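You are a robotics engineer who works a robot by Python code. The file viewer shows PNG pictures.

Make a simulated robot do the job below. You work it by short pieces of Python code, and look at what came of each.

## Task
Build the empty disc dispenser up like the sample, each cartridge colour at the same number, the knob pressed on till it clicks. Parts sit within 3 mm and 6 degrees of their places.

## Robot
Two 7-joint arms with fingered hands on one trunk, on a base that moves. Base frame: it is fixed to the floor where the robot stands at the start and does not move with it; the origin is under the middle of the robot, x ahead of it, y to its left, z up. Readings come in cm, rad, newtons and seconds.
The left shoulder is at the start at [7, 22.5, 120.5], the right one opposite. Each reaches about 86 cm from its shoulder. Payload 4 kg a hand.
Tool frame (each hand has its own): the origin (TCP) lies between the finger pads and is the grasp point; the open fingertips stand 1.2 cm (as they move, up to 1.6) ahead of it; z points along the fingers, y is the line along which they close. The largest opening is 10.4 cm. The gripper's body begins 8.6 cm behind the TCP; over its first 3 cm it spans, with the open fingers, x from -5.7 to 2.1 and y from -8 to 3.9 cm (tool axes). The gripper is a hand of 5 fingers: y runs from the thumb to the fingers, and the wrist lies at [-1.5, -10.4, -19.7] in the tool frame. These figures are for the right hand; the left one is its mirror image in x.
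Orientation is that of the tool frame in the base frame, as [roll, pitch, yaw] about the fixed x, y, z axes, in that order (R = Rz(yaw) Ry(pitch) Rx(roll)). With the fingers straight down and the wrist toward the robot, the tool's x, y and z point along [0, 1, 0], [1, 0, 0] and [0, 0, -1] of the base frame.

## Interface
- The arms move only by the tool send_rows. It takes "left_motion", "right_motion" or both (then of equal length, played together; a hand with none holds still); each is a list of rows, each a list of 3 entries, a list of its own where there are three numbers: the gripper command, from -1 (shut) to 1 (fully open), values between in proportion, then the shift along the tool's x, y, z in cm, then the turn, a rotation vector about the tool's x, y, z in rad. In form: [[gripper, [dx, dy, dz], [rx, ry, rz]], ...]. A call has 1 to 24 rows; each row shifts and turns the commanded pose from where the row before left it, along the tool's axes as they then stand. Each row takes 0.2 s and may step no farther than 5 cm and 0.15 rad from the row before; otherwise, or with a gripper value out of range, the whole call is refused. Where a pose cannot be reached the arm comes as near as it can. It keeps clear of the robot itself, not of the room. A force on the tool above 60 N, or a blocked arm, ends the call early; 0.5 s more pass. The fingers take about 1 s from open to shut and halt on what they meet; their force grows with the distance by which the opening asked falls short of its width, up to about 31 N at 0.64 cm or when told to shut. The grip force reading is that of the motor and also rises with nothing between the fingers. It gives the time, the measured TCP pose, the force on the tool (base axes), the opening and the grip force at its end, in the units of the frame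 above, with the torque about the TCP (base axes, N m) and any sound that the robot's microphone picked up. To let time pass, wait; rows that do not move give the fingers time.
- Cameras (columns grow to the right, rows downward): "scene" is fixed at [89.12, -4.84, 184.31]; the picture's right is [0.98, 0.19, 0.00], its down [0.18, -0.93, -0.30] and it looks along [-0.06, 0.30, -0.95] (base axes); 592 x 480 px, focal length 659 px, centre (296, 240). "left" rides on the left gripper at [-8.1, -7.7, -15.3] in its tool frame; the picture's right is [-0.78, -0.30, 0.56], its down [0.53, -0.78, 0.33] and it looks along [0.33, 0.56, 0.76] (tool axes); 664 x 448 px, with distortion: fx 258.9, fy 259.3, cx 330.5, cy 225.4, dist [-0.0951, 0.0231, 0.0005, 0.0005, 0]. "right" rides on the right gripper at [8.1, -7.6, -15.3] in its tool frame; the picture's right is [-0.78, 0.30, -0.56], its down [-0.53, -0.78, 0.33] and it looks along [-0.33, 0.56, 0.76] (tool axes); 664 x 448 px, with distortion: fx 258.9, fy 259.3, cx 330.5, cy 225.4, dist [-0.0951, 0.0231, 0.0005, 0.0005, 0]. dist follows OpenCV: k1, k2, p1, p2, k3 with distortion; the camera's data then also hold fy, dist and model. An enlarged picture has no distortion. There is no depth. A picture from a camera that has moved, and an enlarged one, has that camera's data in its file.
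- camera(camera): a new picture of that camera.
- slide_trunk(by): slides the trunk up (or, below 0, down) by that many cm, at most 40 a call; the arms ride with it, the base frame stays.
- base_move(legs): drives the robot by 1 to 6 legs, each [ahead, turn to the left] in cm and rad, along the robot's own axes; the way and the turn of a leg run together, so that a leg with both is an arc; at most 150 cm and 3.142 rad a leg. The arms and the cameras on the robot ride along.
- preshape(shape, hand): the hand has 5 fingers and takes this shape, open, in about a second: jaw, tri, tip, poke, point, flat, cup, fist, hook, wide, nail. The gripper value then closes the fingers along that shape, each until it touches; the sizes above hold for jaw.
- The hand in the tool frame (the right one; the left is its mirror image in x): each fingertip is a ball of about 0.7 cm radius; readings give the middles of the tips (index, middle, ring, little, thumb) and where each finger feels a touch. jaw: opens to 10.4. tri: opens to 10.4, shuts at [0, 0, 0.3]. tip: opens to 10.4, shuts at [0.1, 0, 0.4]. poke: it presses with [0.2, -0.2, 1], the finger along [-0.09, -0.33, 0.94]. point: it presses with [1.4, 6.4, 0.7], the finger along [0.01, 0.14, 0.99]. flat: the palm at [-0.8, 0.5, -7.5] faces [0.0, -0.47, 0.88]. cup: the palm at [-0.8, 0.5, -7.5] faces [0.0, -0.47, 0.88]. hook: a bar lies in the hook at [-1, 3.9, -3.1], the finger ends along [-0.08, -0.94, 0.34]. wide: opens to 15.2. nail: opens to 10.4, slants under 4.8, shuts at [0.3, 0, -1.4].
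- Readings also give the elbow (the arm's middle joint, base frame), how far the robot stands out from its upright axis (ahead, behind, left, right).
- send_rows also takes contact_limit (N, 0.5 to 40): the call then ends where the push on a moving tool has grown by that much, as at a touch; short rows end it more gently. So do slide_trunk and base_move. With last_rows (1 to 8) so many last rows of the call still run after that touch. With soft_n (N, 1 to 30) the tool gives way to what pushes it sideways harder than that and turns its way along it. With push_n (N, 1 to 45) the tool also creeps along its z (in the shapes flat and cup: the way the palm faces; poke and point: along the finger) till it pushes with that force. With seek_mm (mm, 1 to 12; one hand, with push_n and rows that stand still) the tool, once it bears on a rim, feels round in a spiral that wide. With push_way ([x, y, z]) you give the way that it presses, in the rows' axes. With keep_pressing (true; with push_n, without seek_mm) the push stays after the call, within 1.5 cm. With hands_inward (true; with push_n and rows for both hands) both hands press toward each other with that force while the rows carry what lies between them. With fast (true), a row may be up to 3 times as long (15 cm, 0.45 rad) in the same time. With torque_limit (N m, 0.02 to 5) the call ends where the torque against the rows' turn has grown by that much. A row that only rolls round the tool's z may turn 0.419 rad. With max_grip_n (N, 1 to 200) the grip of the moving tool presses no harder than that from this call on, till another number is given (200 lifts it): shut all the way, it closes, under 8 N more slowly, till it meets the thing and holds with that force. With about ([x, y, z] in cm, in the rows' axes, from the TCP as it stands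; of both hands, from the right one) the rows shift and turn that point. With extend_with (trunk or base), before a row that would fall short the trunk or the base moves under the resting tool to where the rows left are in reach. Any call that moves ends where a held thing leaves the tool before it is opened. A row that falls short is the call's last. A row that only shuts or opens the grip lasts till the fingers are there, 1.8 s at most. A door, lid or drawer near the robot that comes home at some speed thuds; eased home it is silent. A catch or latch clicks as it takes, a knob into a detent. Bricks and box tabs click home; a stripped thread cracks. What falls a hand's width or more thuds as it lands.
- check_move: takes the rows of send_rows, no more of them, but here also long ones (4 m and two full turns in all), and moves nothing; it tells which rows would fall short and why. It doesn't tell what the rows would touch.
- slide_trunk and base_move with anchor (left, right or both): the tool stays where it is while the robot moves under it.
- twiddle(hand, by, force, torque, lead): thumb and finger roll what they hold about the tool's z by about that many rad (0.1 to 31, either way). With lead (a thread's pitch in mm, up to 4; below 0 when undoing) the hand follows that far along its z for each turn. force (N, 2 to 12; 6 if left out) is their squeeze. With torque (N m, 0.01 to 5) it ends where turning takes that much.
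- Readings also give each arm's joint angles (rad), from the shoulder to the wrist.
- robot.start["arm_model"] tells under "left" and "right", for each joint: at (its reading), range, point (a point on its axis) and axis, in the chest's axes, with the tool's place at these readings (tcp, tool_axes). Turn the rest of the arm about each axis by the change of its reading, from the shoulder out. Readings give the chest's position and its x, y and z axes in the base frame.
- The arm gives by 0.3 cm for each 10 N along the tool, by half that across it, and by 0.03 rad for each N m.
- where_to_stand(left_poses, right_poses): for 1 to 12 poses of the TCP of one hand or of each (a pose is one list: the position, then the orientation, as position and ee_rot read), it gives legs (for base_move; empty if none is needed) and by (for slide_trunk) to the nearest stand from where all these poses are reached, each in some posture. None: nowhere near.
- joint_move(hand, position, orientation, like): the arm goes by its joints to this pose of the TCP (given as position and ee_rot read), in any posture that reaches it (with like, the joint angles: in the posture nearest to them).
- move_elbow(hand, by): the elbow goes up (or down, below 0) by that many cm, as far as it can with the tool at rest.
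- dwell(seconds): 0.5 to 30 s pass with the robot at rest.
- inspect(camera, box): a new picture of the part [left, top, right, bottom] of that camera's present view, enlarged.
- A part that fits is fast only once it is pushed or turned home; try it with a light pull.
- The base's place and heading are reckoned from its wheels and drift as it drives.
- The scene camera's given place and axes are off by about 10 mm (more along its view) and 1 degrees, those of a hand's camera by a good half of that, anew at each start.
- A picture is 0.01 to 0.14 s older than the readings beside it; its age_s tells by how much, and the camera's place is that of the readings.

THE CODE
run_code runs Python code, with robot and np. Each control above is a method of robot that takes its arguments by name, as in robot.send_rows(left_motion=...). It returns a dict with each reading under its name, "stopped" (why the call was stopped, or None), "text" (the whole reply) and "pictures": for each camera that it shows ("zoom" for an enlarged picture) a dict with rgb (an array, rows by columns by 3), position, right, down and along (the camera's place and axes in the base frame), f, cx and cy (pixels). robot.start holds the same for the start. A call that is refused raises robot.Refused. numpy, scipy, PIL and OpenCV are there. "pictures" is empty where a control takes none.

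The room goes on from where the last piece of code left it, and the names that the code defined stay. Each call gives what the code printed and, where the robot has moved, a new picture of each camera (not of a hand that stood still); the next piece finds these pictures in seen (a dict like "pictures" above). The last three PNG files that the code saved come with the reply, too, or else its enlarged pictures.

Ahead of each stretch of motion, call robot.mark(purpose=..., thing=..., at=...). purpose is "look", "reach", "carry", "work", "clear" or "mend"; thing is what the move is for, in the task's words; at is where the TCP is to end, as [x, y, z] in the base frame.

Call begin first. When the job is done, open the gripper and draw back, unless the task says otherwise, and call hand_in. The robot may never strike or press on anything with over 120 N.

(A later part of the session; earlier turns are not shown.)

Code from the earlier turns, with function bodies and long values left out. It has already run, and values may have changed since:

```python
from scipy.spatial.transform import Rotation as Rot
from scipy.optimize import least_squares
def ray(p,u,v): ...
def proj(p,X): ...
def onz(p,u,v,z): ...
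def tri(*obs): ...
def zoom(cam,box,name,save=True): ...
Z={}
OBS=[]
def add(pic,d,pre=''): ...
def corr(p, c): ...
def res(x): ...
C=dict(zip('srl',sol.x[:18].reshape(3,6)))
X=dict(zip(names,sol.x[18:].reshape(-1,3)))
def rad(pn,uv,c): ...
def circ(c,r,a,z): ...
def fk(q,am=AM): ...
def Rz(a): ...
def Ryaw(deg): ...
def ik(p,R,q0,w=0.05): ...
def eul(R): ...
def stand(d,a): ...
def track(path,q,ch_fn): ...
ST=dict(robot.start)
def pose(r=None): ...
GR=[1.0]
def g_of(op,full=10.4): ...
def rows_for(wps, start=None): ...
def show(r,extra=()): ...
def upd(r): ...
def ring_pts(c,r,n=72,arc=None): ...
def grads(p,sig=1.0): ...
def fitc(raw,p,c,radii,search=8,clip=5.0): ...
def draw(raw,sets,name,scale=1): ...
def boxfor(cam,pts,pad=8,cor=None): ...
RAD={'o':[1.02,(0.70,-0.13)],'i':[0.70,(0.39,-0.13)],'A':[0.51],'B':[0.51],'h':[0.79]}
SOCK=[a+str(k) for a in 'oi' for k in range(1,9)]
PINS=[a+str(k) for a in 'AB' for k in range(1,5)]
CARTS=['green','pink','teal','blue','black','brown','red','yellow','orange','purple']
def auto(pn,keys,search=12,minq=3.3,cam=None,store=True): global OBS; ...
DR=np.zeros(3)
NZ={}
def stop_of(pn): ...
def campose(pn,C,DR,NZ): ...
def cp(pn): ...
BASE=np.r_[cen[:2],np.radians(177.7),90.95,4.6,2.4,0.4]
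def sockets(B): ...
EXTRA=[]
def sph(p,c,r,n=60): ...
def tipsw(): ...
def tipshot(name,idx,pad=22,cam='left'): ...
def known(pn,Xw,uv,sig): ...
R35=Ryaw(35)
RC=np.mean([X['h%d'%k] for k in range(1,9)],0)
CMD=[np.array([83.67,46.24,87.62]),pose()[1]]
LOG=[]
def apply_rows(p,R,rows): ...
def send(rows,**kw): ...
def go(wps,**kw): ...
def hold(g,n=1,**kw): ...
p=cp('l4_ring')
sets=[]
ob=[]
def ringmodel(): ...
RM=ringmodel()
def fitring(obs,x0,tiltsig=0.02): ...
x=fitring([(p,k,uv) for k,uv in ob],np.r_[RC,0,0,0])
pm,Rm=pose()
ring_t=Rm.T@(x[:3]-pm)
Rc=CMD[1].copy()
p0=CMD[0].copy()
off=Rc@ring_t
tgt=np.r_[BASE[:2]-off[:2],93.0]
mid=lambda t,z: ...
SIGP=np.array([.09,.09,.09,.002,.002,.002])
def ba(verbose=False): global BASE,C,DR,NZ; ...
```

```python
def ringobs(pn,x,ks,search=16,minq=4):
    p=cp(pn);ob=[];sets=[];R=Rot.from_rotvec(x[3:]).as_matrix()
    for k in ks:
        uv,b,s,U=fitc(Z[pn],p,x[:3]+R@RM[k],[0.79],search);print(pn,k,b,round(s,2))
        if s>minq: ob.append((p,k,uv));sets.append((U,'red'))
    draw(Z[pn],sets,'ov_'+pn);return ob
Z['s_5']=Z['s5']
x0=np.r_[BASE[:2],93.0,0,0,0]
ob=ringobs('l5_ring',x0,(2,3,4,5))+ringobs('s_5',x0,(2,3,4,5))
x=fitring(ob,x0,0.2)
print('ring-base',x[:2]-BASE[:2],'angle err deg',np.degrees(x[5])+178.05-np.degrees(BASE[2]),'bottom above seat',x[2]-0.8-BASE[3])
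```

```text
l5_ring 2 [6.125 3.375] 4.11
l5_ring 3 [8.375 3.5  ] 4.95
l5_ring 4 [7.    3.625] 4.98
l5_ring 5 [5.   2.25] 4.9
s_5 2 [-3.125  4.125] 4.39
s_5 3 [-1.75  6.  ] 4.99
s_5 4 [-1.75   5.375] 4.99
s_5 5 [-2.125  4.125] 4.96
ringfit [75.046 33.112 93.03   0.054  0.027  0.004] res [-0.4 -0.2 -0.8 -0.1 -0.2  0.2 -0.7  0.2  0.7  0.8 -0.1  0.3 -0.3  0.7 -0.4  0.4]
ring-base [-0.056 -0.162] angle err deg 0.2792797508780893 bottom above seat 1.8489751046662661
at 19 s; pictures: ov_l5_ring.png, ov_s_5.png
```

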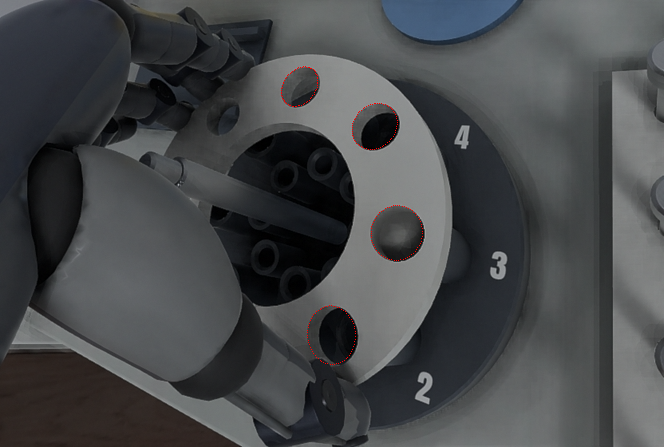

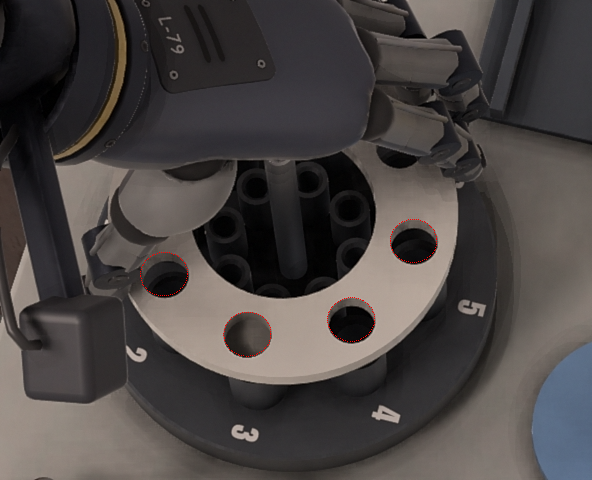

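```python
CAMT=None
def camtool(pn,st):
    pm,Rm=pose(st);p=Z[pn]
    return Rm.T@(p['position']-pm),Rm.T@np.stack([p['right'],p['down'],p['along']],1)
CT=camtool('l5_ring',ST);print(CT)
def truepose(pn):
    # tool pose implied by the fitted camera pose
    q=cp(pn);Rq=np.stack([q['right'],q['down'],q['along']],1)
    U,_,Vt=np.linalg.svd(CT[1]);R1=U@Vt
    t=CT[0]+R1@C['l'][:3];R2=R1@Rot.from_rotvec(C['l'][3:]).as_matrix()
    Rt=Rq@R2.T;return q['position']-Rt@t,Rt
pt,Rt=truepose('l5_ring');print('true-cmd',pt-CMD[0],Rot.from_matrix(Rt@CMD[1].T).as_rotvec())
dR=Rot.from_rotvec(-np.r_[x[3:5],np.radians(0.28)]).as_matrix()
ctr=x[:3];goal=np.r_[BASE[:2],BASE[3]+0.8+0.03]
pn_=goal+dR@(CMD[0]-ctr);Rn=dR@CMD[1]
r=go([(pn_+[0,0,0.8],Rn,None,0.6),(pn_,Rn,None,0.4)],contact_limit=4)
zoom('left',[265,165,450,385],'l6_ring',False);zoom('scene',[198,140,304,250],'s_6',False)
def pnp(pns,keys_by_pn,search=10,minq=3.0,manual=None):
    st=stop_of(pns[0]);ob=[]
    for pn,keys in zip(pns,keys_by_pn):
        p=cp(pn);H,W=Z[pn]['rgb'].shape[:2]
        for k in keys:
            u=proj(p,X[k])[0]
            if not(12<u[0]<W-12 and 12<u[1]<H-12): continue
            rad=[0.70] if k in CARTS else RAD[k] if k in RAD else RAD[k[0]]
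            uv,b,s,U=fitc(Z[pn],p,X[k],rad,search)
            if s>minq: ob.append((pn,k,uv))
    def f(n):
        P={pn:campose(pn,C,DR,{st:n}) for pn in pns}
        return np.concatenate([(proj(P[pn],X[k])[0]-uv)/0.7 for pn,k,uv in ob]+[n/SIGP])
    s=least_squares(f,np.zeros(6),loss='soft_l1');NZ[st]=s.x
    pt,Rt=truepose(pns[0])
    print('pnp',[(o[1],np.round(e*.7,1).tolist()) for o,e in zip(ob,s.fun[:-6].reshape(-1,2))],'\n true-cmd',pt-CMD[0],Rot.from_matrix(Rt@CMD[1].T).as_rotvec())
    return ob
zoom('left',[500,170,664,448],'l6_pins',False)
ob=pnp(['l6_ring','l6_pins'],[['i5','i6','i1','i8'],PINS],12)
x0=np.r_[goal,0,0,0]
ob=ringobs('l6_ring',x0,(3,4,5))+ringobs('s_6',x0,(2,3,4,5))
x=fitring(ob,x0,0.2)
print('ring-base',x[:2]-BASE[:2],'angle err deg',np.degrees(x[5])+178.05-np.degrees(BASE[2]),'bottom above seat',x[2]-0.8-BASE[3])
```

```text
(array([ -8.25 ,  -7.882, -15.194]), array([[-0.775,  0.534,  0.338],
       [-0.295, -0.779,  0.554],
       [ 0.559,  0.329,  0.761]]))
true-cmd [0.207 0.15  0.002] [ 0.004 -0.002 -0.002]
t 20.2 stop None cmd [75.186 33.045 91.196] read-cmd [ 0.104 -0.015  0.044] [ 0.005  0.005 -0.004] F [-1.1, 0.0, -0.4] open 11.27 gf 5.6 touch [[-0.5, 5.81, 0.07], [1.01, 5.91, 0.09], [2.6, 5.45, 0.14], None, [-0.01, -5.87, 0.01]]
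   q [0.607, 1.758, -1.052, 2.087, 0.764, -1.037, 1.719] elbow [43.42, 46.58, 124.64] []
pnp [('i5', [0.3, -0.0]), ('i6', [-0.2, 0.2]), ('i1', [0.0, 0.2]), ('i8', [-0.2, 0.1]), ('A2', [-0.2, -0.1]), ('A3', [-0.0, 0.0]), ('A4', [1.5, -0.2]), ('B3', [-0.2, -0.1])] 
 true-cmd [0.242 0.199 0.171] [ 0.002 -0.    -0.006]
l6_ring 3 [-2.375 -1.875] 4.98
l6_ring 4 [-2.125 -2.625] 5.0
l6_ring 5 [-1.75  -2.375] 4.99
s_6 2 [-0.375 -2.5  ] 4.73
s_6 3 [ 0.75 -2.25] 4.99
s_6 4 [ 1.   -2.25] 5.0
s_6 5 [ 1.5   -1.875] 5.0
ringfit [75.133 33.293 91.378 -0.004  0.005 -0.001] res [-0.1 -0.3  0.   0.1 -0.2  0.   0.8 -0.  -0.2 -0.  -0.3  0.3 -0.6  0.1]
ring-base [0.031 0.019] angle err deg 0.00109977025721264 bottom above seat 0.19649138797973364
at 20 s; pictures: scene, left, ov_l6_ring.png, ov_s_6.png
```

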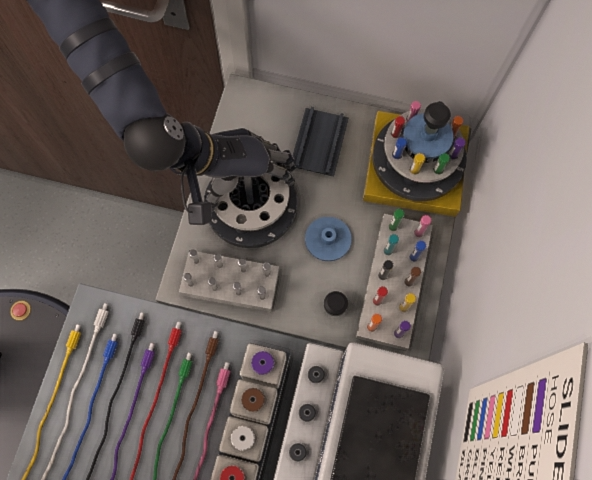

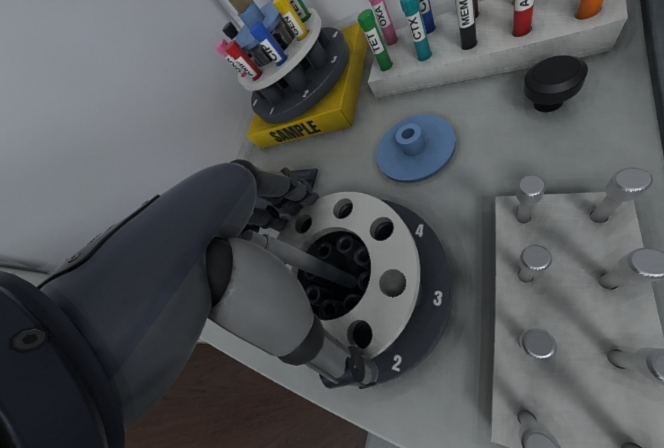

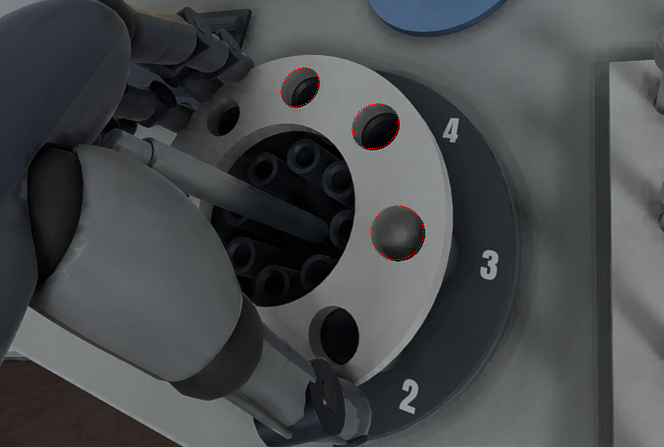

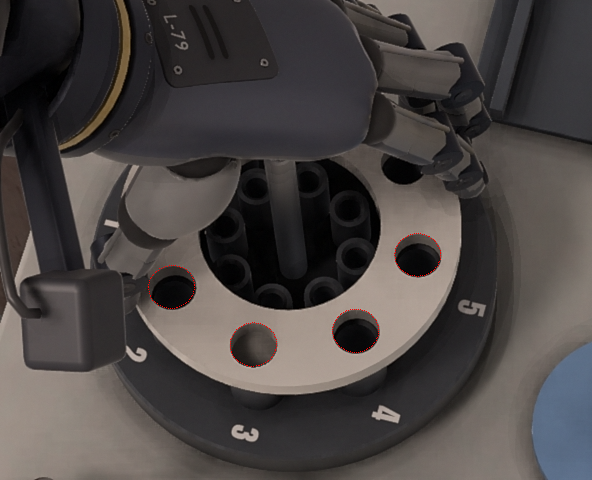

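```python
p0=CMD[0]+[-0.03,-0.02,-0.22];Rn=CMD[1].copy()
r=go([(p0,Rn,None,0.12)],contact_limit=4)
robot.mark(purpose='clear',thing='white guide ring',at=[75.2,32.5,95.5])
p0=CMD[0].copy()
r=go([(p0,Rn,g_of(12.1,15.2),1),(p0,Rn,g_of(13.0,15.2),1),(p0,Rn,g_of(13.2,15.2),1),(p0+[0,0,1.5],Rn,None,1.5),(p0+[0,-0.3,4.3],Rn,None,3)])
robot.mark(purpose='reach',thing='steel pin',at=[76.7,21.9,92.0])
r=go([([76,27.5,98.3],Ryaw(18),None,2.5),([76.7,22.5,98.5],Ryaw(0),None,2.5)])
r=robot.preshape(shape='tip',hand='left');ST.update(r);GR[0]=1.0;print(r['left_fingertips'],r['left_opening'])
zoom('scene',[198,140,304,250],'s_7',False)
x0=np.r_[BASE[:2],BASE[3]+0.8,0,0,0]
ob=ringobs('s_7',x0,range(1,9),8)
```

```text
t 21.1 stop None cmd [75.156 33.025 90.976] read-cmd [-0.026 -0.005  0.234] [ 0.006 -0.    -0.004] F [0.3, -0.5, 1.8] open 11.33 gf 5.9 touch [[-0.56, 5.87, -0.05], [0.9, 6.0, 0.12], [2.5, 5.39, -0.03], None, [-0.06, -5.82, -0.06]]
   q [0.604, 1.756, -1.056, 2.089, 0.754, -1.035, 1.728] elbow [43.76, 46.87, 124.71] []
t 23.2 stop None cmd [75.156 32.725 95.276] read-cmd [-0.096  0.045  0.144] [ 0.006  0.003 -0.004] F [-0.1, -0.1, -0.1] open 13.2 gf 0.0 touch None
   q [0.646, 1.812, -0.976, 2.133, 0.874, -1.098, 1.648] elbow [42.21, 46.97, 126.39] []
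t 25.0 stop None cmd [76.7 22.5 98.5] read-cmd [-0.16  0.03 -0.22] [ 0.004  0.002 -0.001] F [0.2, 0.4, -0.6] open 13.2 gf 0.1 touch None
   q [0.668, 1.672, -0.803, 2.171, 0.997, -1.047, 1.072] elbow [45.36, 46.37, 123.01] []
[[0.01, 5.9, 0.23], [0.89, -0.25, -4.38], [2.51, -0.7, -5.04], [3.61, -0.74, -5.76], [-0.13, -6.0, 0.13]] 9.42
s_7 1 [-8.625  8.25 ] 1.63
s_7 2 [ 6.125 -8.5  ] 1.17
s_7 3 [-5.5 -9. ] 0.56
s_7 4 [-1.875 -5.25 ] 1.86
s_7 5 [-2.375  2.625] 5.0
s_7 6 [-2.     2.375] 5.0
s_7 7 [-1.625  1.875] 5.0
s_7 8 [-2.25  1.25] 5.0
at 26 s; pictures: scene, left, ov_s_7.png
```

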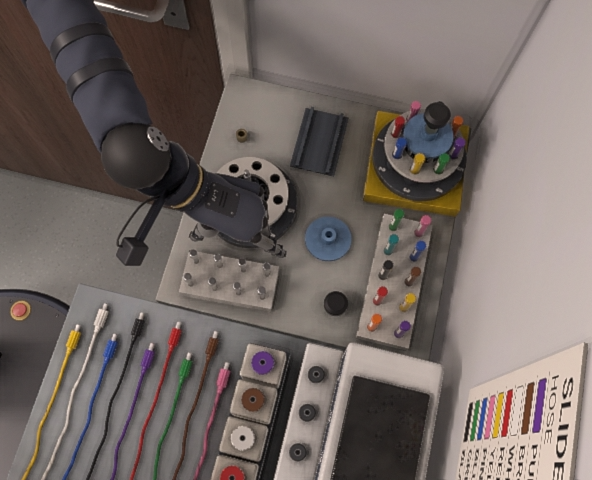

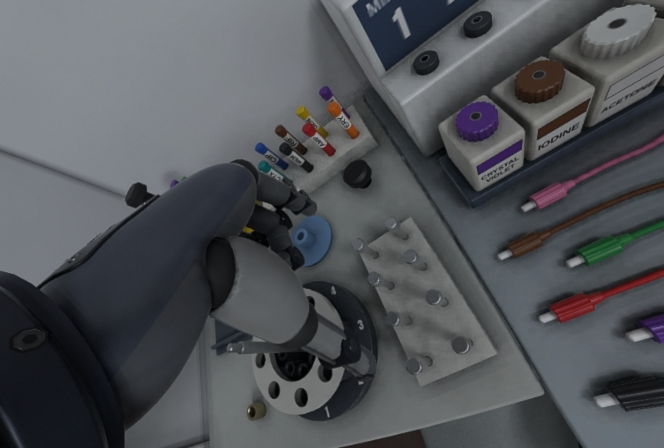

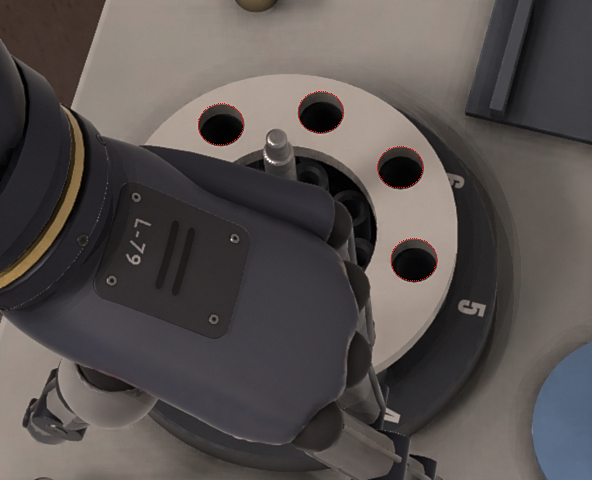

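```python
x=fitring(ob,x0,0.002);print('ring-base',x[:2]-BASE[:2],np.degrees(x[5])+178.05-np.degrees(BASE[2]),x[2]-BASE[3])
zoom('left',boxfor('left',[X[k] for k in PINS],16,C['l']),'l7_pins',False);auto('l7_pins',PINS,14,2.8)
zoom('left',boxfor('left',[X[k] for k in CARTS if k not in('green','pink')],12,C['l']),'l7_cart',False);auto('l7_cart',[k for k in CARTS if k not in('green','pink','teal')],12,3)
auto('l6_ring',['i5','i6','i1','i8'],6,3.0);auto('l6_pins',['A2','A3','B3'],6,2.8)
ba(True)
print(camtool('l7_pins',ST))
print('cam-derived tcp - cmd',Z['l7_pins']['position']-CMD[1]@[-8.1,-7.7,-15.3]-CMD[0])
for k in ('l_base','l1_base','l2_base','l3_ring','l4_ring','l5_ring','l6_ring','l7_pins'):
    p=Z[k];Rq=np.stack([p['right'],p['down'],p['along']],1);Rt=Rq@CT[1].T;print(k,p['position']-Rt@[-8.1,-7.7,-15.3])
tipshot('l7_tips',[0,1,2,4],20);tipshot('s_tips7',[0,1,2,3,4],14,'scene')
```

```text
ringfit [75.066 33.09  91.417 -0.     0.    -0.005] res [-0.1  0.1  0.1 -0.  -0.2 -0.1  0.1  0.1]
ring-base [-0.036 -0.185] -0.2606933468421744 1.0357345986357416
l7_pins {'A1': ([-1.6, 9.4], 3.4), 'A2': ([-2.1, 7.5], 3.2), 'A3': ([-2.0, 4.9], 3.1), 'A4': ([-1.9, 5.1], 2.9), 'B1': ([-0.5, 9.1], 3.9), 'B2': ([-1.1, 7.0], 3.6), 'B3': ([-1.9, 6.0], 3.1), 'B4': ([-0.8, 4.8], 3.0)}
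l7_cart {'blue': ([-5.0, 3.1], 4.2), 'black': ([-4.9, 3.2], 4.0), 'brown': ([-5.4, 3.0], 4.3), 'red': ([-4.0, 2.4], 4.2), 'yellow': ([-4.2, 2.2], 4.5), 'orange': ([-3.9, 2.6], 4.1), 'purple': ([-3.8, 1.1], 3.9)}
l6_ring {'i5': ([-0.2, 0.0], 4.9), 'i6': ([0.1, -0.2], 4.6), 'i1': ([0.0, -0.1], 4.3), 'i8': ([0.2, 0.0], 4.3)}
l6_pins {'A2': ([0.4, 0.0], 3.3), 'A3': ([0.0, 0.0], 3.9), 'B3': ([0.2, 0.0], 3.1)}
rms 0.49003712921119935 Cl [-0.213  0.561  1.366  0.004  0.008 -0.007] +- [0.059 0.075 0.168 0.003 0.002 0.003] 
Cs [-0.138 -1.006  1.283  0.017  0.009 -0.02 ] DR [-0.054 -0.019 -0.001] 
BASE [75.082 33.33   3.105 90.351  4.596  2.399  0.4  ] +- [0.076 0.103 0.004 0.155]
{'l': array([-0.014, -0.002,  0.029,  0.   , -0.003, -0.001]), 'l1': array([ 0.032, -0.003, -0.036,  0.001,  0.001,  0.001]), 'l2': array([ 0.044,  0.088, -0.1  , -0.   ,  0.   ,  0.   ]), 'l3': array([-0.024,  0.023,  0.064, -0.   ,  0.   ,  0.   ]), 'l5': array([-0.046, -0.136, -0.012,  0.002,  0.001, -0.   ]), 'l6': array([ 0.022, -0.006, -0.039, -0.   ,  0.   ,  0.   ]), 'l7': array([ 0.071, -0.104,  0.14 , -0.   ,  0.001, -0.   ]), 'r': array([-0.015, -0.01 , -0.005, -0.   ,  0.   , -0.   ])}
(array([ -8.016,  -7.986, -15.479]), array([[-0.776,  0.536,  0.332],
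       [-0.297, -0.775,  0.558],
       [ 0.557,  0.334,  0.761]]))
cam-derived tcp - cmd [-0.4   0.04 -0.05]
l_base [ 64.634  22.275 111.997]
l1_base [ 73.958  30.872 108.532]
l2_base [ 74.06   31.005 108.548]
l3_ring [84.072 46.183 92.405]
l4_ring [83.798 46.107 87.636]
l5_ring [75.076 32.804 92.822]
l6_ring [75.324 33.084 91.26 ]
l7_pins [76.361 22.493 98.455]
at 32 s; pictures: ov_l6_pins.png, ov_l7_tips.png, ov_s_tips7.png
```

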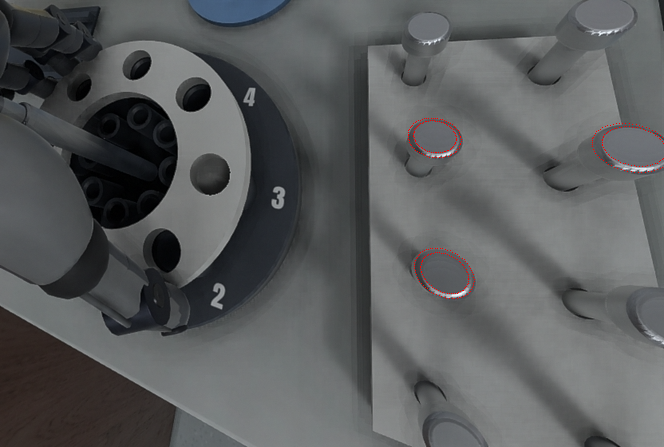

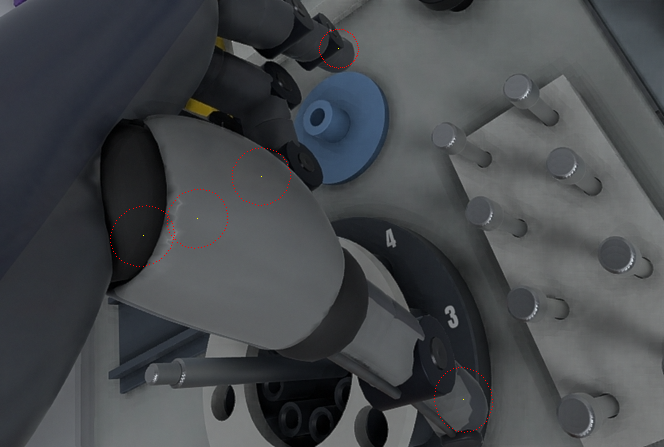

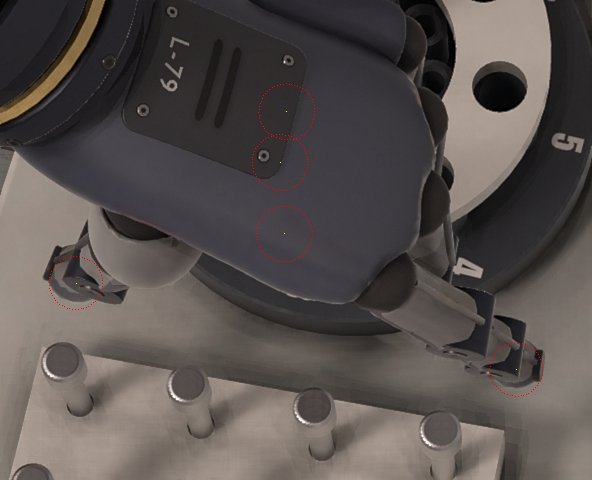

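```python
CT=(np.array([-8.1,-7.7,-15.3]),np.array([[-0.776,0.535,0.333],[-0.297,-0.777,0.556],[0.557,0.332,0.761]]))
pt,Rt=truepose('l7_tips');print(pt-CMD[0],Rot.from_matrix(Rt@CMD[1].T).as_rotvec())
def intool(pn,uv,axis,val):
    pt,Rt=truepose(pn);o,d=ray(cp(pn),*uv);o=Rt.T@(o-pt);d=Rt.T@d;return o+d*(val-o[axis])/d[axis]
for n,uv,xx in (('midPIP',(283,82),0.3),('midDIP',(300,162),0.2),('thumbIP',(437,355),-0.9),('thumbMCP',(340,305),-0.9)): print(n,intool('l7_tips',uv,0,xx))
def Rhand(yaw,tilt=0): return Ryaw(yaw)@Rot.from_rotvec([0,np.radians(tilt),0]).as_matrix()
for k,yaw,tilt in ((6,-35,0),(7,0,0),(8,20,0),(1,55,0),(5,55,20),(4,18,20),(3,0,20),(2,-22,20)):
    R=Rhand(yaw,tilt)
    rows=rows_for([(X['i%d'%k]+[0,0,6],R,None,400)],tuple(CMD))
    p_,R_=tuple(CMD);rows=[[1,(R_.T@(X['i%d'%k]+[0,0,6]-p_)).tolist(),Rot.from_matrix(R_.T@R).as_rotvec().tolist()]]
    print(k,robot.check_move(left_motion=rows)['text'].split('\n')[0], 'shaft top in tool',R.T@(X['shaft']-(X['i%d'%k]+[0,0,4.8])))
print({k:X[k] for k in PINS})
r=robot.camera(camera='left');print(r['text'][:600])
```

```text
[-0.26   0.008 -0.144] [ 0.003  0.001 -0.001]
midPIP [ 0.3    2.978 -3.272]
midDIP [ 0.2    0.103 -3.575]
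thumbIP [-0.9   -5.099 -1.906]
thumbMCP [-0.9   -4.157 -5.041]
6 every row is in reach shaft top in tool [-2.304 -0.538 -3.639]
7 every row is in reach shaft top in tool [-2.343 -0.093 -3.639]
8 every row is in reach shaft top in tool [-2.157  0.947 -3.639]
1 every row is in reach shaft top in tool [-1.979  1.345 -3.639]
5 every row is in reach shaft top in tool [ 3.171 -1.262 -2.719]
4 every row is in reach shaft top in tool [ 3.34  -0.999 -2.657]
3 every row is in reach shaft top in tool [ 3.549  0.082 -2.581]
2 every row is in reach shaft top in tool [ 3.332  0.992 -2.66 ]
{'A1': array([69.541, 21.83 , 92.434]), 'A2': array([73.143, 21.918, 92.44 ]), 'A3': array([76.746, 22.01 , 92.432]), 'A4': array([80.332, 22.101, 92.43 ]), 'B1': array([69.634, 18.232, 92.438]), 'B2': array([73.235, 18.326, 92.434]), 'B3': array([76.838, 18.414, 92.428]), 'B4': array([80.423, 18.505, 92.428])}
taken
at 35 s; pictures: scene
```

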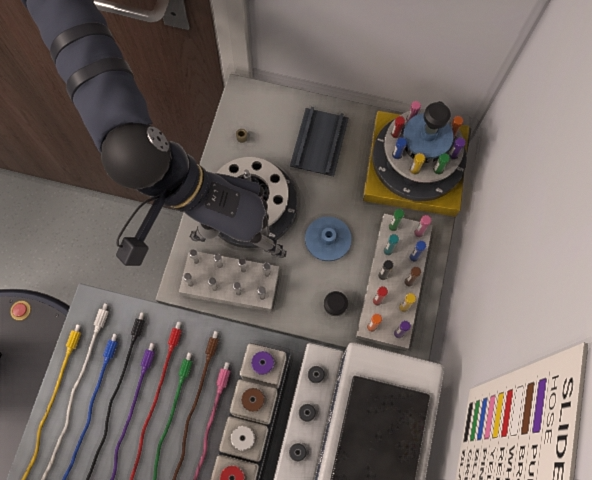

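```python
BIAS=np.array([-0.15,0,-0.1])
robot.mark(purpose='reach',thing='steel pin',at=(X['A3']+[0,0,-0.05]).tolist())
R=Rhand(0)
r=go([(X['A3']+[0,0,1.7]-BIAS,R,g_of(2.6),0.9)]);print(r['left_fingertips'])
zoom('left',boxfor('left',[X[k] for k in PINS],16,C['l']),'l8_pins',False);auto('l8_pins',PINS,14,2.8,store=False)
tipshot('l8_tips',[0,4],40);tipshot('s_tips8',[0,4],20,'scene')
```

```text
t 36.3 stop None cmd [76.896 22.01  94.232] read-cmd [-0.156 -0.13   0.028] [0.004 0.002 0.   ] F [0.1, -0.6, -0.5] open 3.35 gf 0.1 touch None
   q [0.609, 1.611, -0.859, 2.147, 0.862, -1.002, 1.147] elbow [46.25, 46.17, 120.72] []
[[0.03, 2.17, 0.36], [0.9, -0.38, -4.84], [2.48, -0.67, -5.53], [3.73, -0.96, -6.17], [0.07, -2.51, 0.25]]
l8_pins {'A1': ([1.1, -1.4], 3.4), 'A2': ([0.4, -1.6], 3.2), 'A3': ([0.8, -1.5], 3.4), 'B1': ([2.1, -2.2], 3.8), 'B2': ([1.2, -2.5], 3.9), 'B3': ([0.6, -2.1], 3.2), 'B4': ([1.6, -2.2], 3.0)}
at 36 s; pictures: scene, left, ov_l8_pins.png, ov_l8_tips.png, ov_s_tips8.png
```

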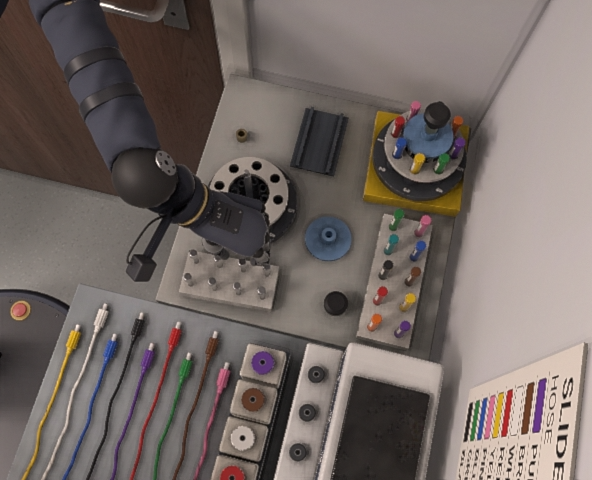

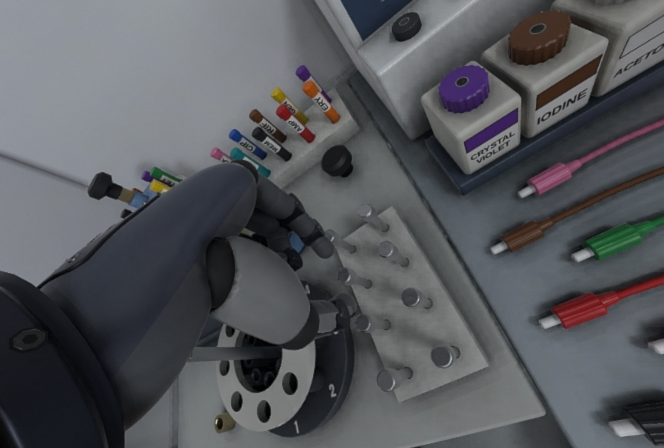

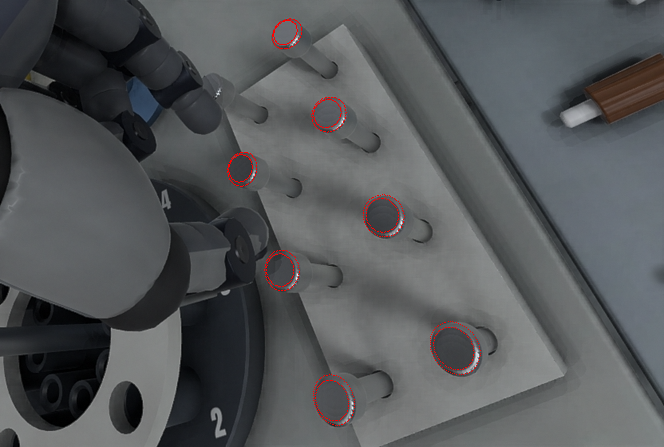

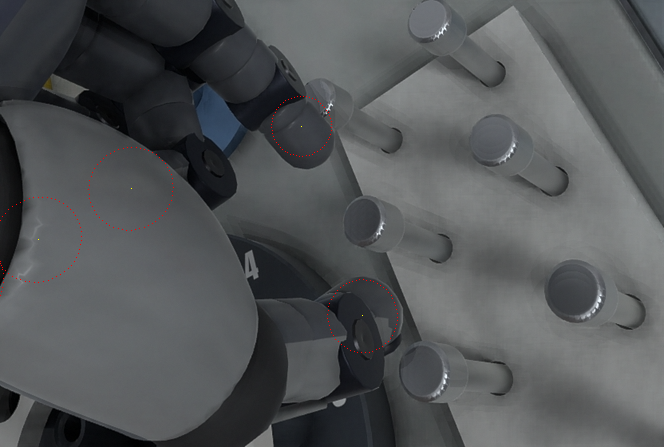

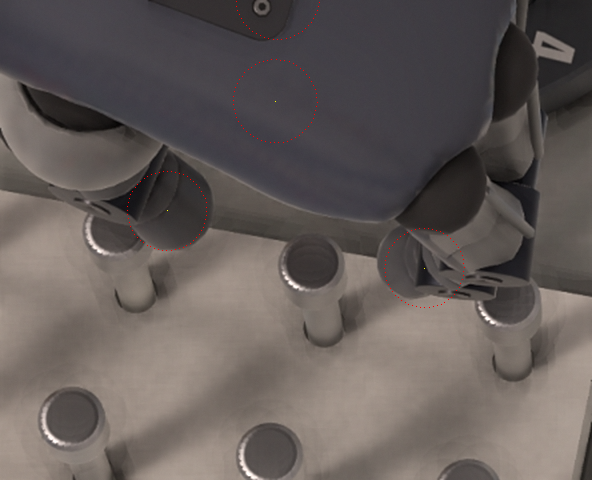

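```python
ob=pnp(['l8_pins'],[[k for k in PINS if k not in('A4','A2')]],8,2.8)
pt,Rt=truepose('l8_pins')
NZ['l9']=NZ['l8']
zoom('left',[280,185,370,265],'l8_idx');zoom('left',[295,270,385,350],'l8_th');zoom('scene',[200,225,285,275],'s_8b')
```

```text
pnp [('A1', [0.2, -0.3]), ('A3', [0.1, -0.4]), ('B1', [-0.3, 0.2]), ('B2', [0.1, 0.4]), ('B3', [0.4, -0.0]), ('B4', [-0.8, 0.1])] 
 true-cmd [-0.196 -0.096  0.003] [ 0.005  0.002 -0.001]
at 36 s; pictures: l8_idx.png, l8_th.png, s_8b.png
```

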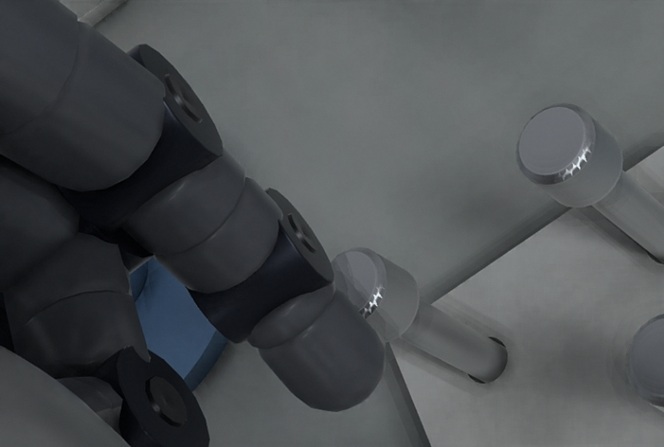

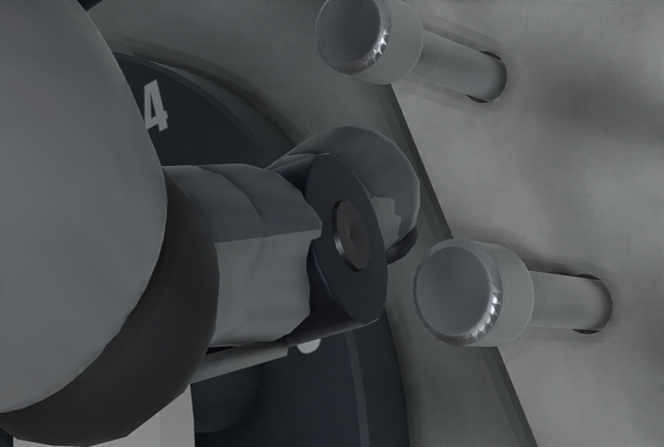

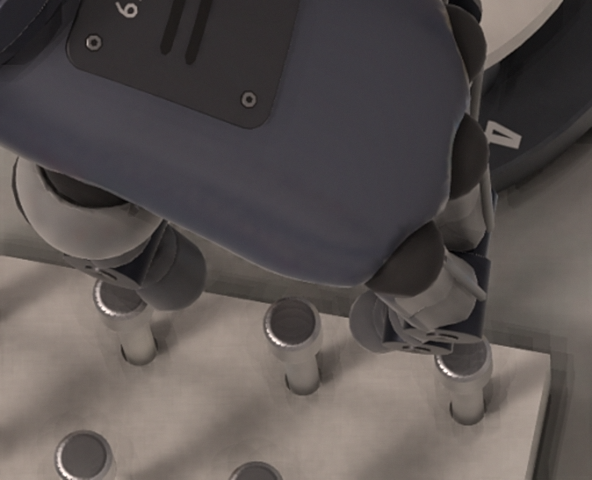

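```python
def T_(Xw): return Rt.T@(Xw-pt)
for n,a,b in (('idxDIP',('l8_idx',302,235),(415,348)),('idxPIP',('l8_idx',185,98),(447,338)),('thIP',('l8_th',350,235),(103,270)),('idxtip',('l8_idx',324,352),(386,318)),('thtip',('l8_th',350,195),(170,272))):
    Xw,e=tri((cp(a[0]),a[1],a[2]),(cp('s_8b'),*b));print(n,T_(Xw),e)
```

```text
idxDIP [-0.614  2.903 -0.722] [0.0, 0.0]
idxPIP [-0.932  3.707 -3.091] [0.01, 0.01]
thIP [-0.596 -3.452 -1.48 ] [0.04, 0.04]
idxtip [0.235 2.054 0.518] [0.01, 0.01]
thtip [ 0.203 -2.451  0.433] [0.02, 0.02]
at 36 s; pictures: none, as the robot has not moved
```

```python
PINCH=np.array([0.1,-0.08,0.42])
BIAS=pt-CMD[0]
R=Rhand(-35);hp=X['A3']-[0,0,0.40]
tcp=hp-R@PINCH
r=go([(tcp+[0,0,1.4]-BIAS,Rhand(-30),g_of(2.0),1),(tcp+[0,0,0.7]-BIAS,R,None,1),(tcp-BIAS,R,None,0.5)],contact_limit=5);print(r['left_fingertips'])
N=[9]
def locate(keys_groups,search=12,minq=2.9,pad=16):
    N[0]+=1;pns=[]
    for i,keys in enumerate(keys_groups):
        pn='l%d_%d'%(N[0],i);zoom('left',boxfor('left',[X[k] for k in keys],pad,C['l']),pn,False);pns.append(pn)
    ob=pnp(pns,keys_groups,search,minq)
    for pn in pns:
        draw(Z[pn],[(proj(cp(pn),ring_pts(X[k],0.47 if k in PINS else 0.7)),'red') for a,k,uv in ob if a==pn],'ov_'+pn)
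    return ob,truepose(pns[0])
ob,(pt,Rt)=locate([[k for k in PINS if k!='A3']])
print('pin head in tool',Rt.T@(hp-pt))
tipshot('l%d_t'%N[0],[0,4],30);tipshot('s_t',[0,4],14,'scene')
```

```text
t 38.2 stop None cmd [76.95  21.978 92.449] read-cmd [-0.27  -0.048  0.051] [0.006 0.002 0.001] F [-0.1, 0.8, 0.4] open 1.74 gf 0.1 touch None
   q [0.546, 1.663, -0.876, 1.967, 1.426, -0.602, 0.14] elbow [45.27, 46.65, 122.59] []
[[-0.18, 1.67, 0.53], [0.9, -0.38, -4.84], [2.48, -0.67, -5.53], [3.55, -0.85, -6.23], [-0.02, -1.82, 0.31]]
pnp [('A1', [-0.3, 0.4]), ('A2', [0.0, -0.0]), ('A4', [-0.0, 0.3]), ('B1', [0.1, -0.4]), ('B2', [0.1, -0.1]), ('B3', [0.0, -0.2]), ('B4', [0.2, 0.2])] 
 true-cmd [-0.248  0.008  0.035] [0.005 0.004 0.003]
pin head in tool [0.043 0.025 0.451]
at 38 s; pictures: scene, left, ov_l10_0.png, ov_l10_t.png, ov_s_t.png
```

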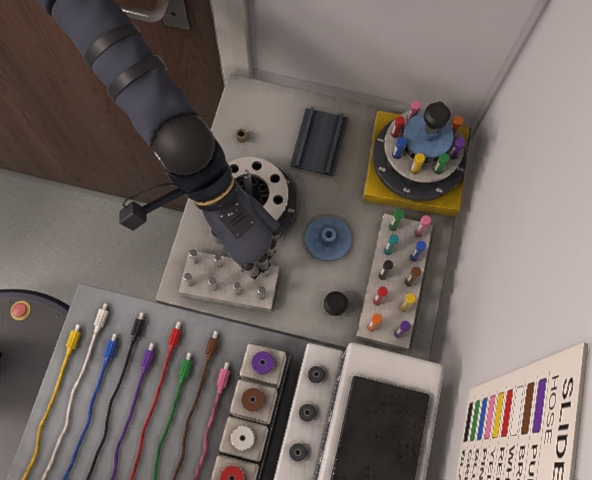

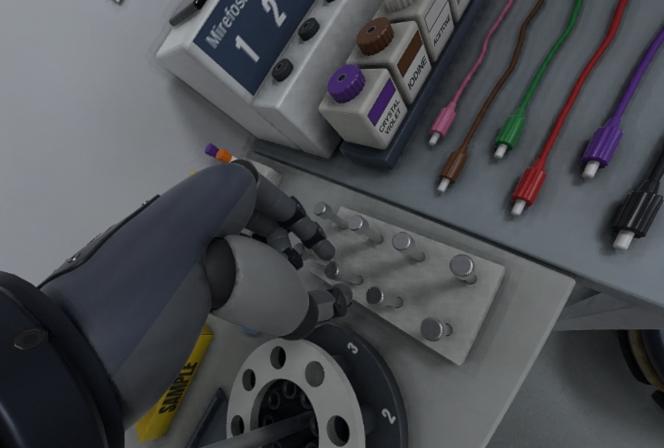

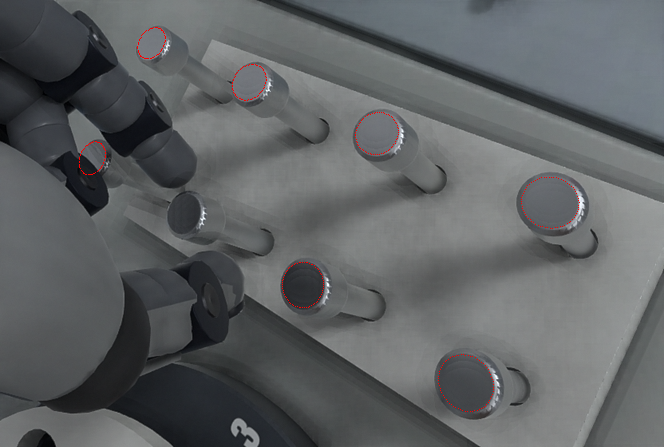

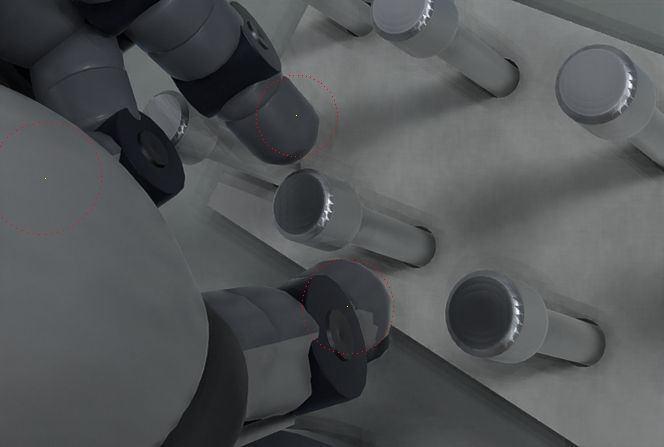

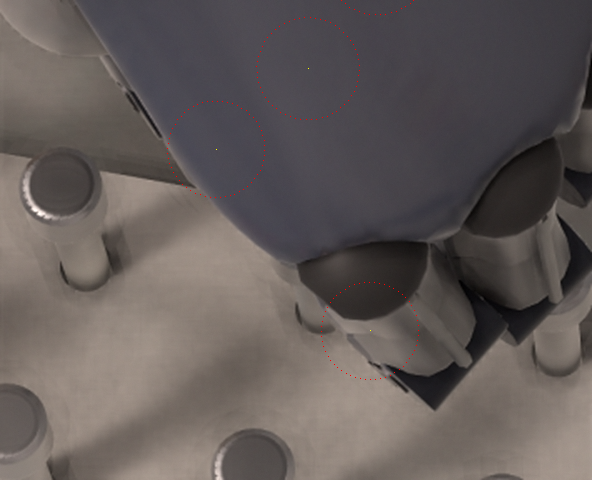

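```python
d=hp-(pt+Rt@PINCH);print(d)
r=send([[-1,(CMD[1].T@d).tolist(),[0,0,0]],[-1,[0,0,0],[0,0,0]]],max_grip_n=8);print(r['left_fingertips'])
ob,(pt,Rt)=locate([[k for k in PINS if k!='A3']])
print('pin head in tool',Rt.T@(hp-pt))
zoom('left',[305,235,400,305],'l%d_pin'%N[0],False);pn='l%d_pin'%N[0];p=cp(pn)
top=X['A3']
draw(Z[pn],[(proj(p,ring_pts(top+[0,0,dz],rr,200)),c) for dz,rr,c in((0,.47,'red'),(-.8,.59,'red'),(-4,.33,'yellow'),(-4,.39,'cyan'),(-6,.33,'yellow'))],'ov_pin',2)
```

```text
[ 0.054 -0.107 -0.032]
t 39.1 stop None cmd [77.004 21.871 92.416] read-cmd [-0.164  0.019  0.024] [0.006 0.002 0.001] F [1.1, -0.5, 0.3] open 0.49 gf 7.7 touch [[-0.08, 0.52, 0.47], None, None, None, [-0.02, -0.67, 0.35]]
   q [0.546, 1.662, -0.876, 1.97, 1.419, -0.602, 0.148] elbow [45.27, 46.65, 122.59] []
[[-0.08, 0.93, 0.49], [0.79, -0.38, -4.93], [2.43, -0.67, -5.62], [3.68, -0.73, -6.36], [0.02, -1.3, 0.28]]
pnp [('A1', [-0.3, 0.3]), ('A2', [-0.2, 0.0]), ('B1', [0.1, -0.4]), ('B2', [0.3, 0.1]), ('B3', [0.1, 0.0])] 
 true-cmd [-0.35   0.014  0.05 ] [0.006 0.004 0.002]
pin head in tool [0.154 0.007 0.435]
at 39 s; pictures: scene, left, ov_l11_0.png, ov_pin.png
```

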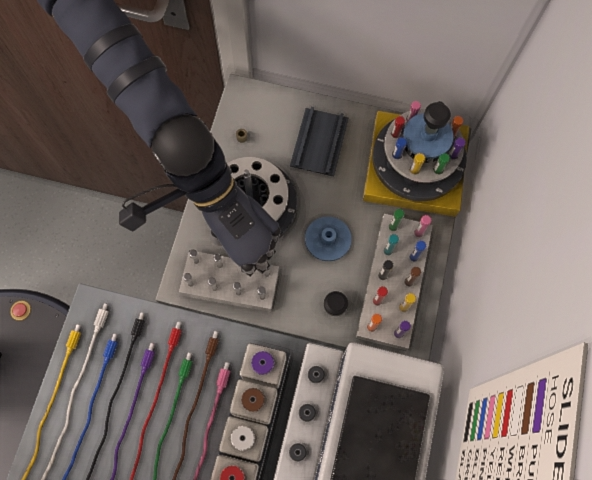

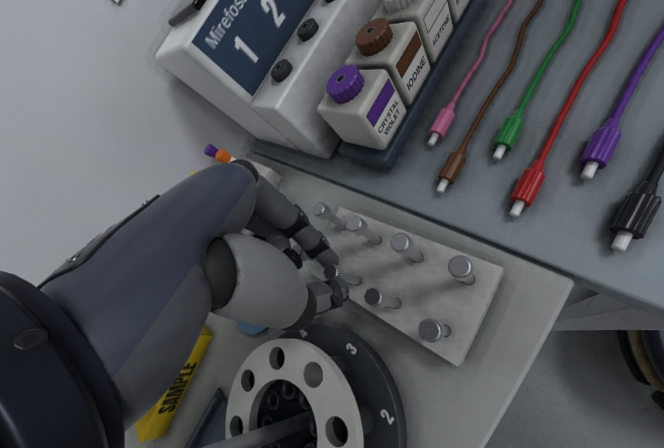

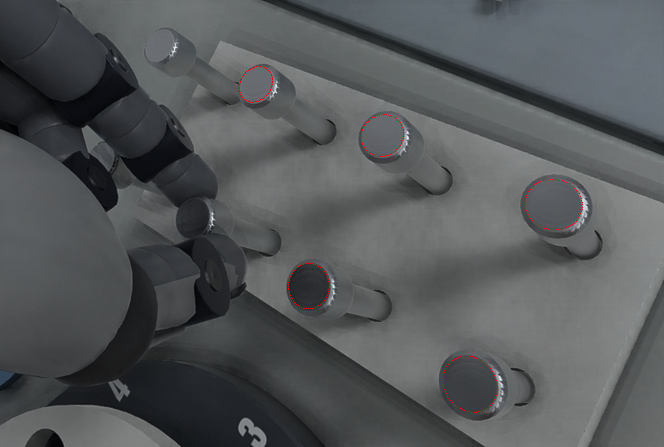

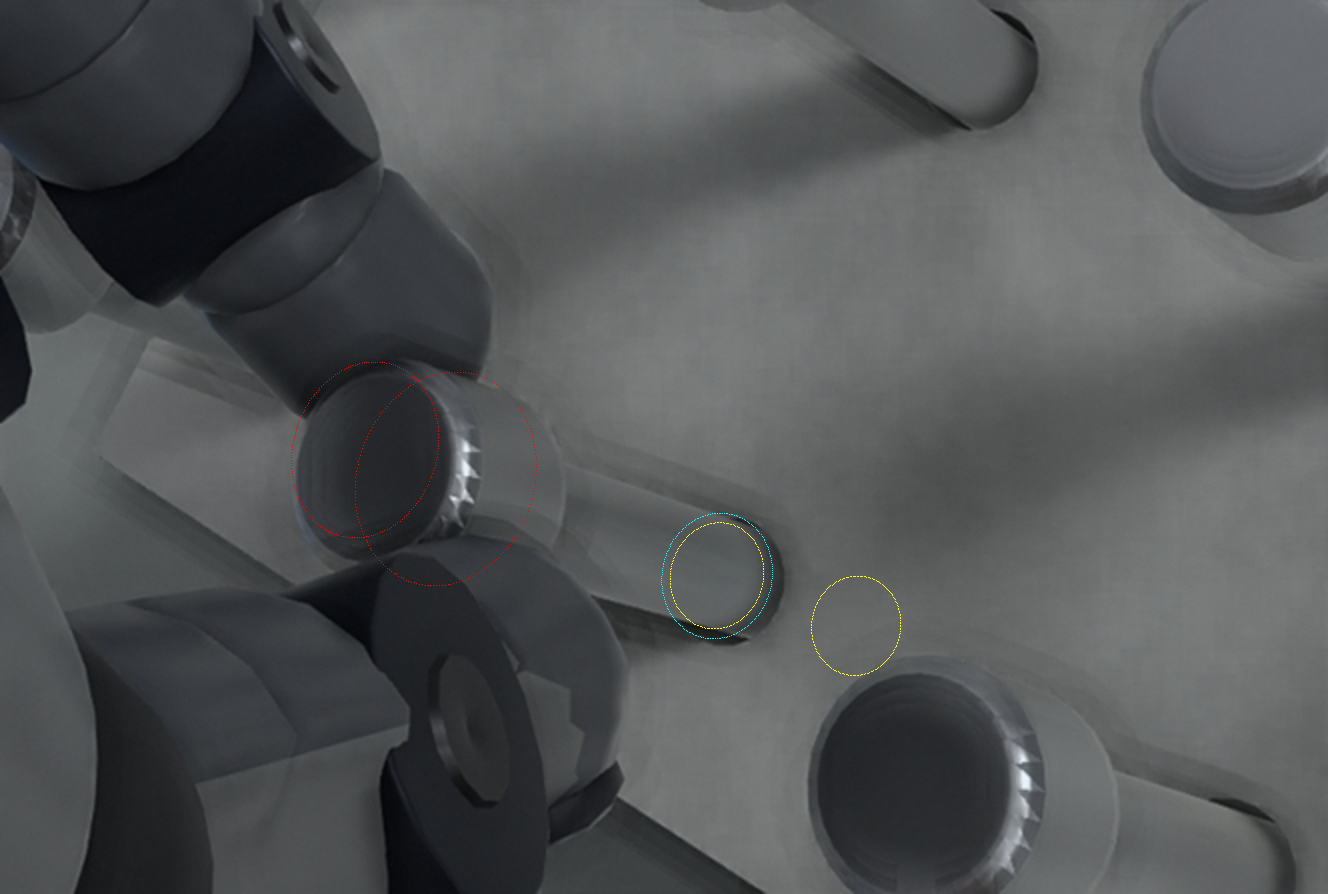

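```python
BIAS=np.array([-0.28,0,0.04])
HEADT=np.array([0.12,-0.08,0.44])
p0=CMD[0].copy();s6=X['i6']
tc=np.r_[s6[:2],91.65+5.6]-R@HEADT-BIAS
robot.mark(purpose='carry',thing='steel pin',at=(tc-[0,0,2.9]).tolist())
r=go([(p0+[0,0,2.4],R,None,0.8),(p0+[0.1,0.3,5.5],R,None,2),([78.0,25.5,100.3],R,None,3),([78.6,31.5,100.8],R,None,3),(tc+[0.2,-0.2,2.2],R,None,2.5),(tc,R,None,1.2)])
zoom('left',[250,215,450,385],'l12_0');zoom('scene',[198,140,304,250],'s_12')
```

```text
t 42.5 stop None cmd [77.116 34.819 97.65 ] read-cmd [-0.156 -0.149  0.01 ] [0.006 0.002 0.001] F [0.4, 0.5, -0.1] open 0.64 gf 8.1 touch [[-0.02, 0.59, 0.37], None, None, None, [-0.02, -0.65, 0.28]]
   q [0.761, 1.873, -1.075, 1.74, 2.089, -0.674, -0.569] elbow [40.29, 47.07, 127.14] []
at 43 s; pictures: scene, left, l12_0.png, s_12.png
```

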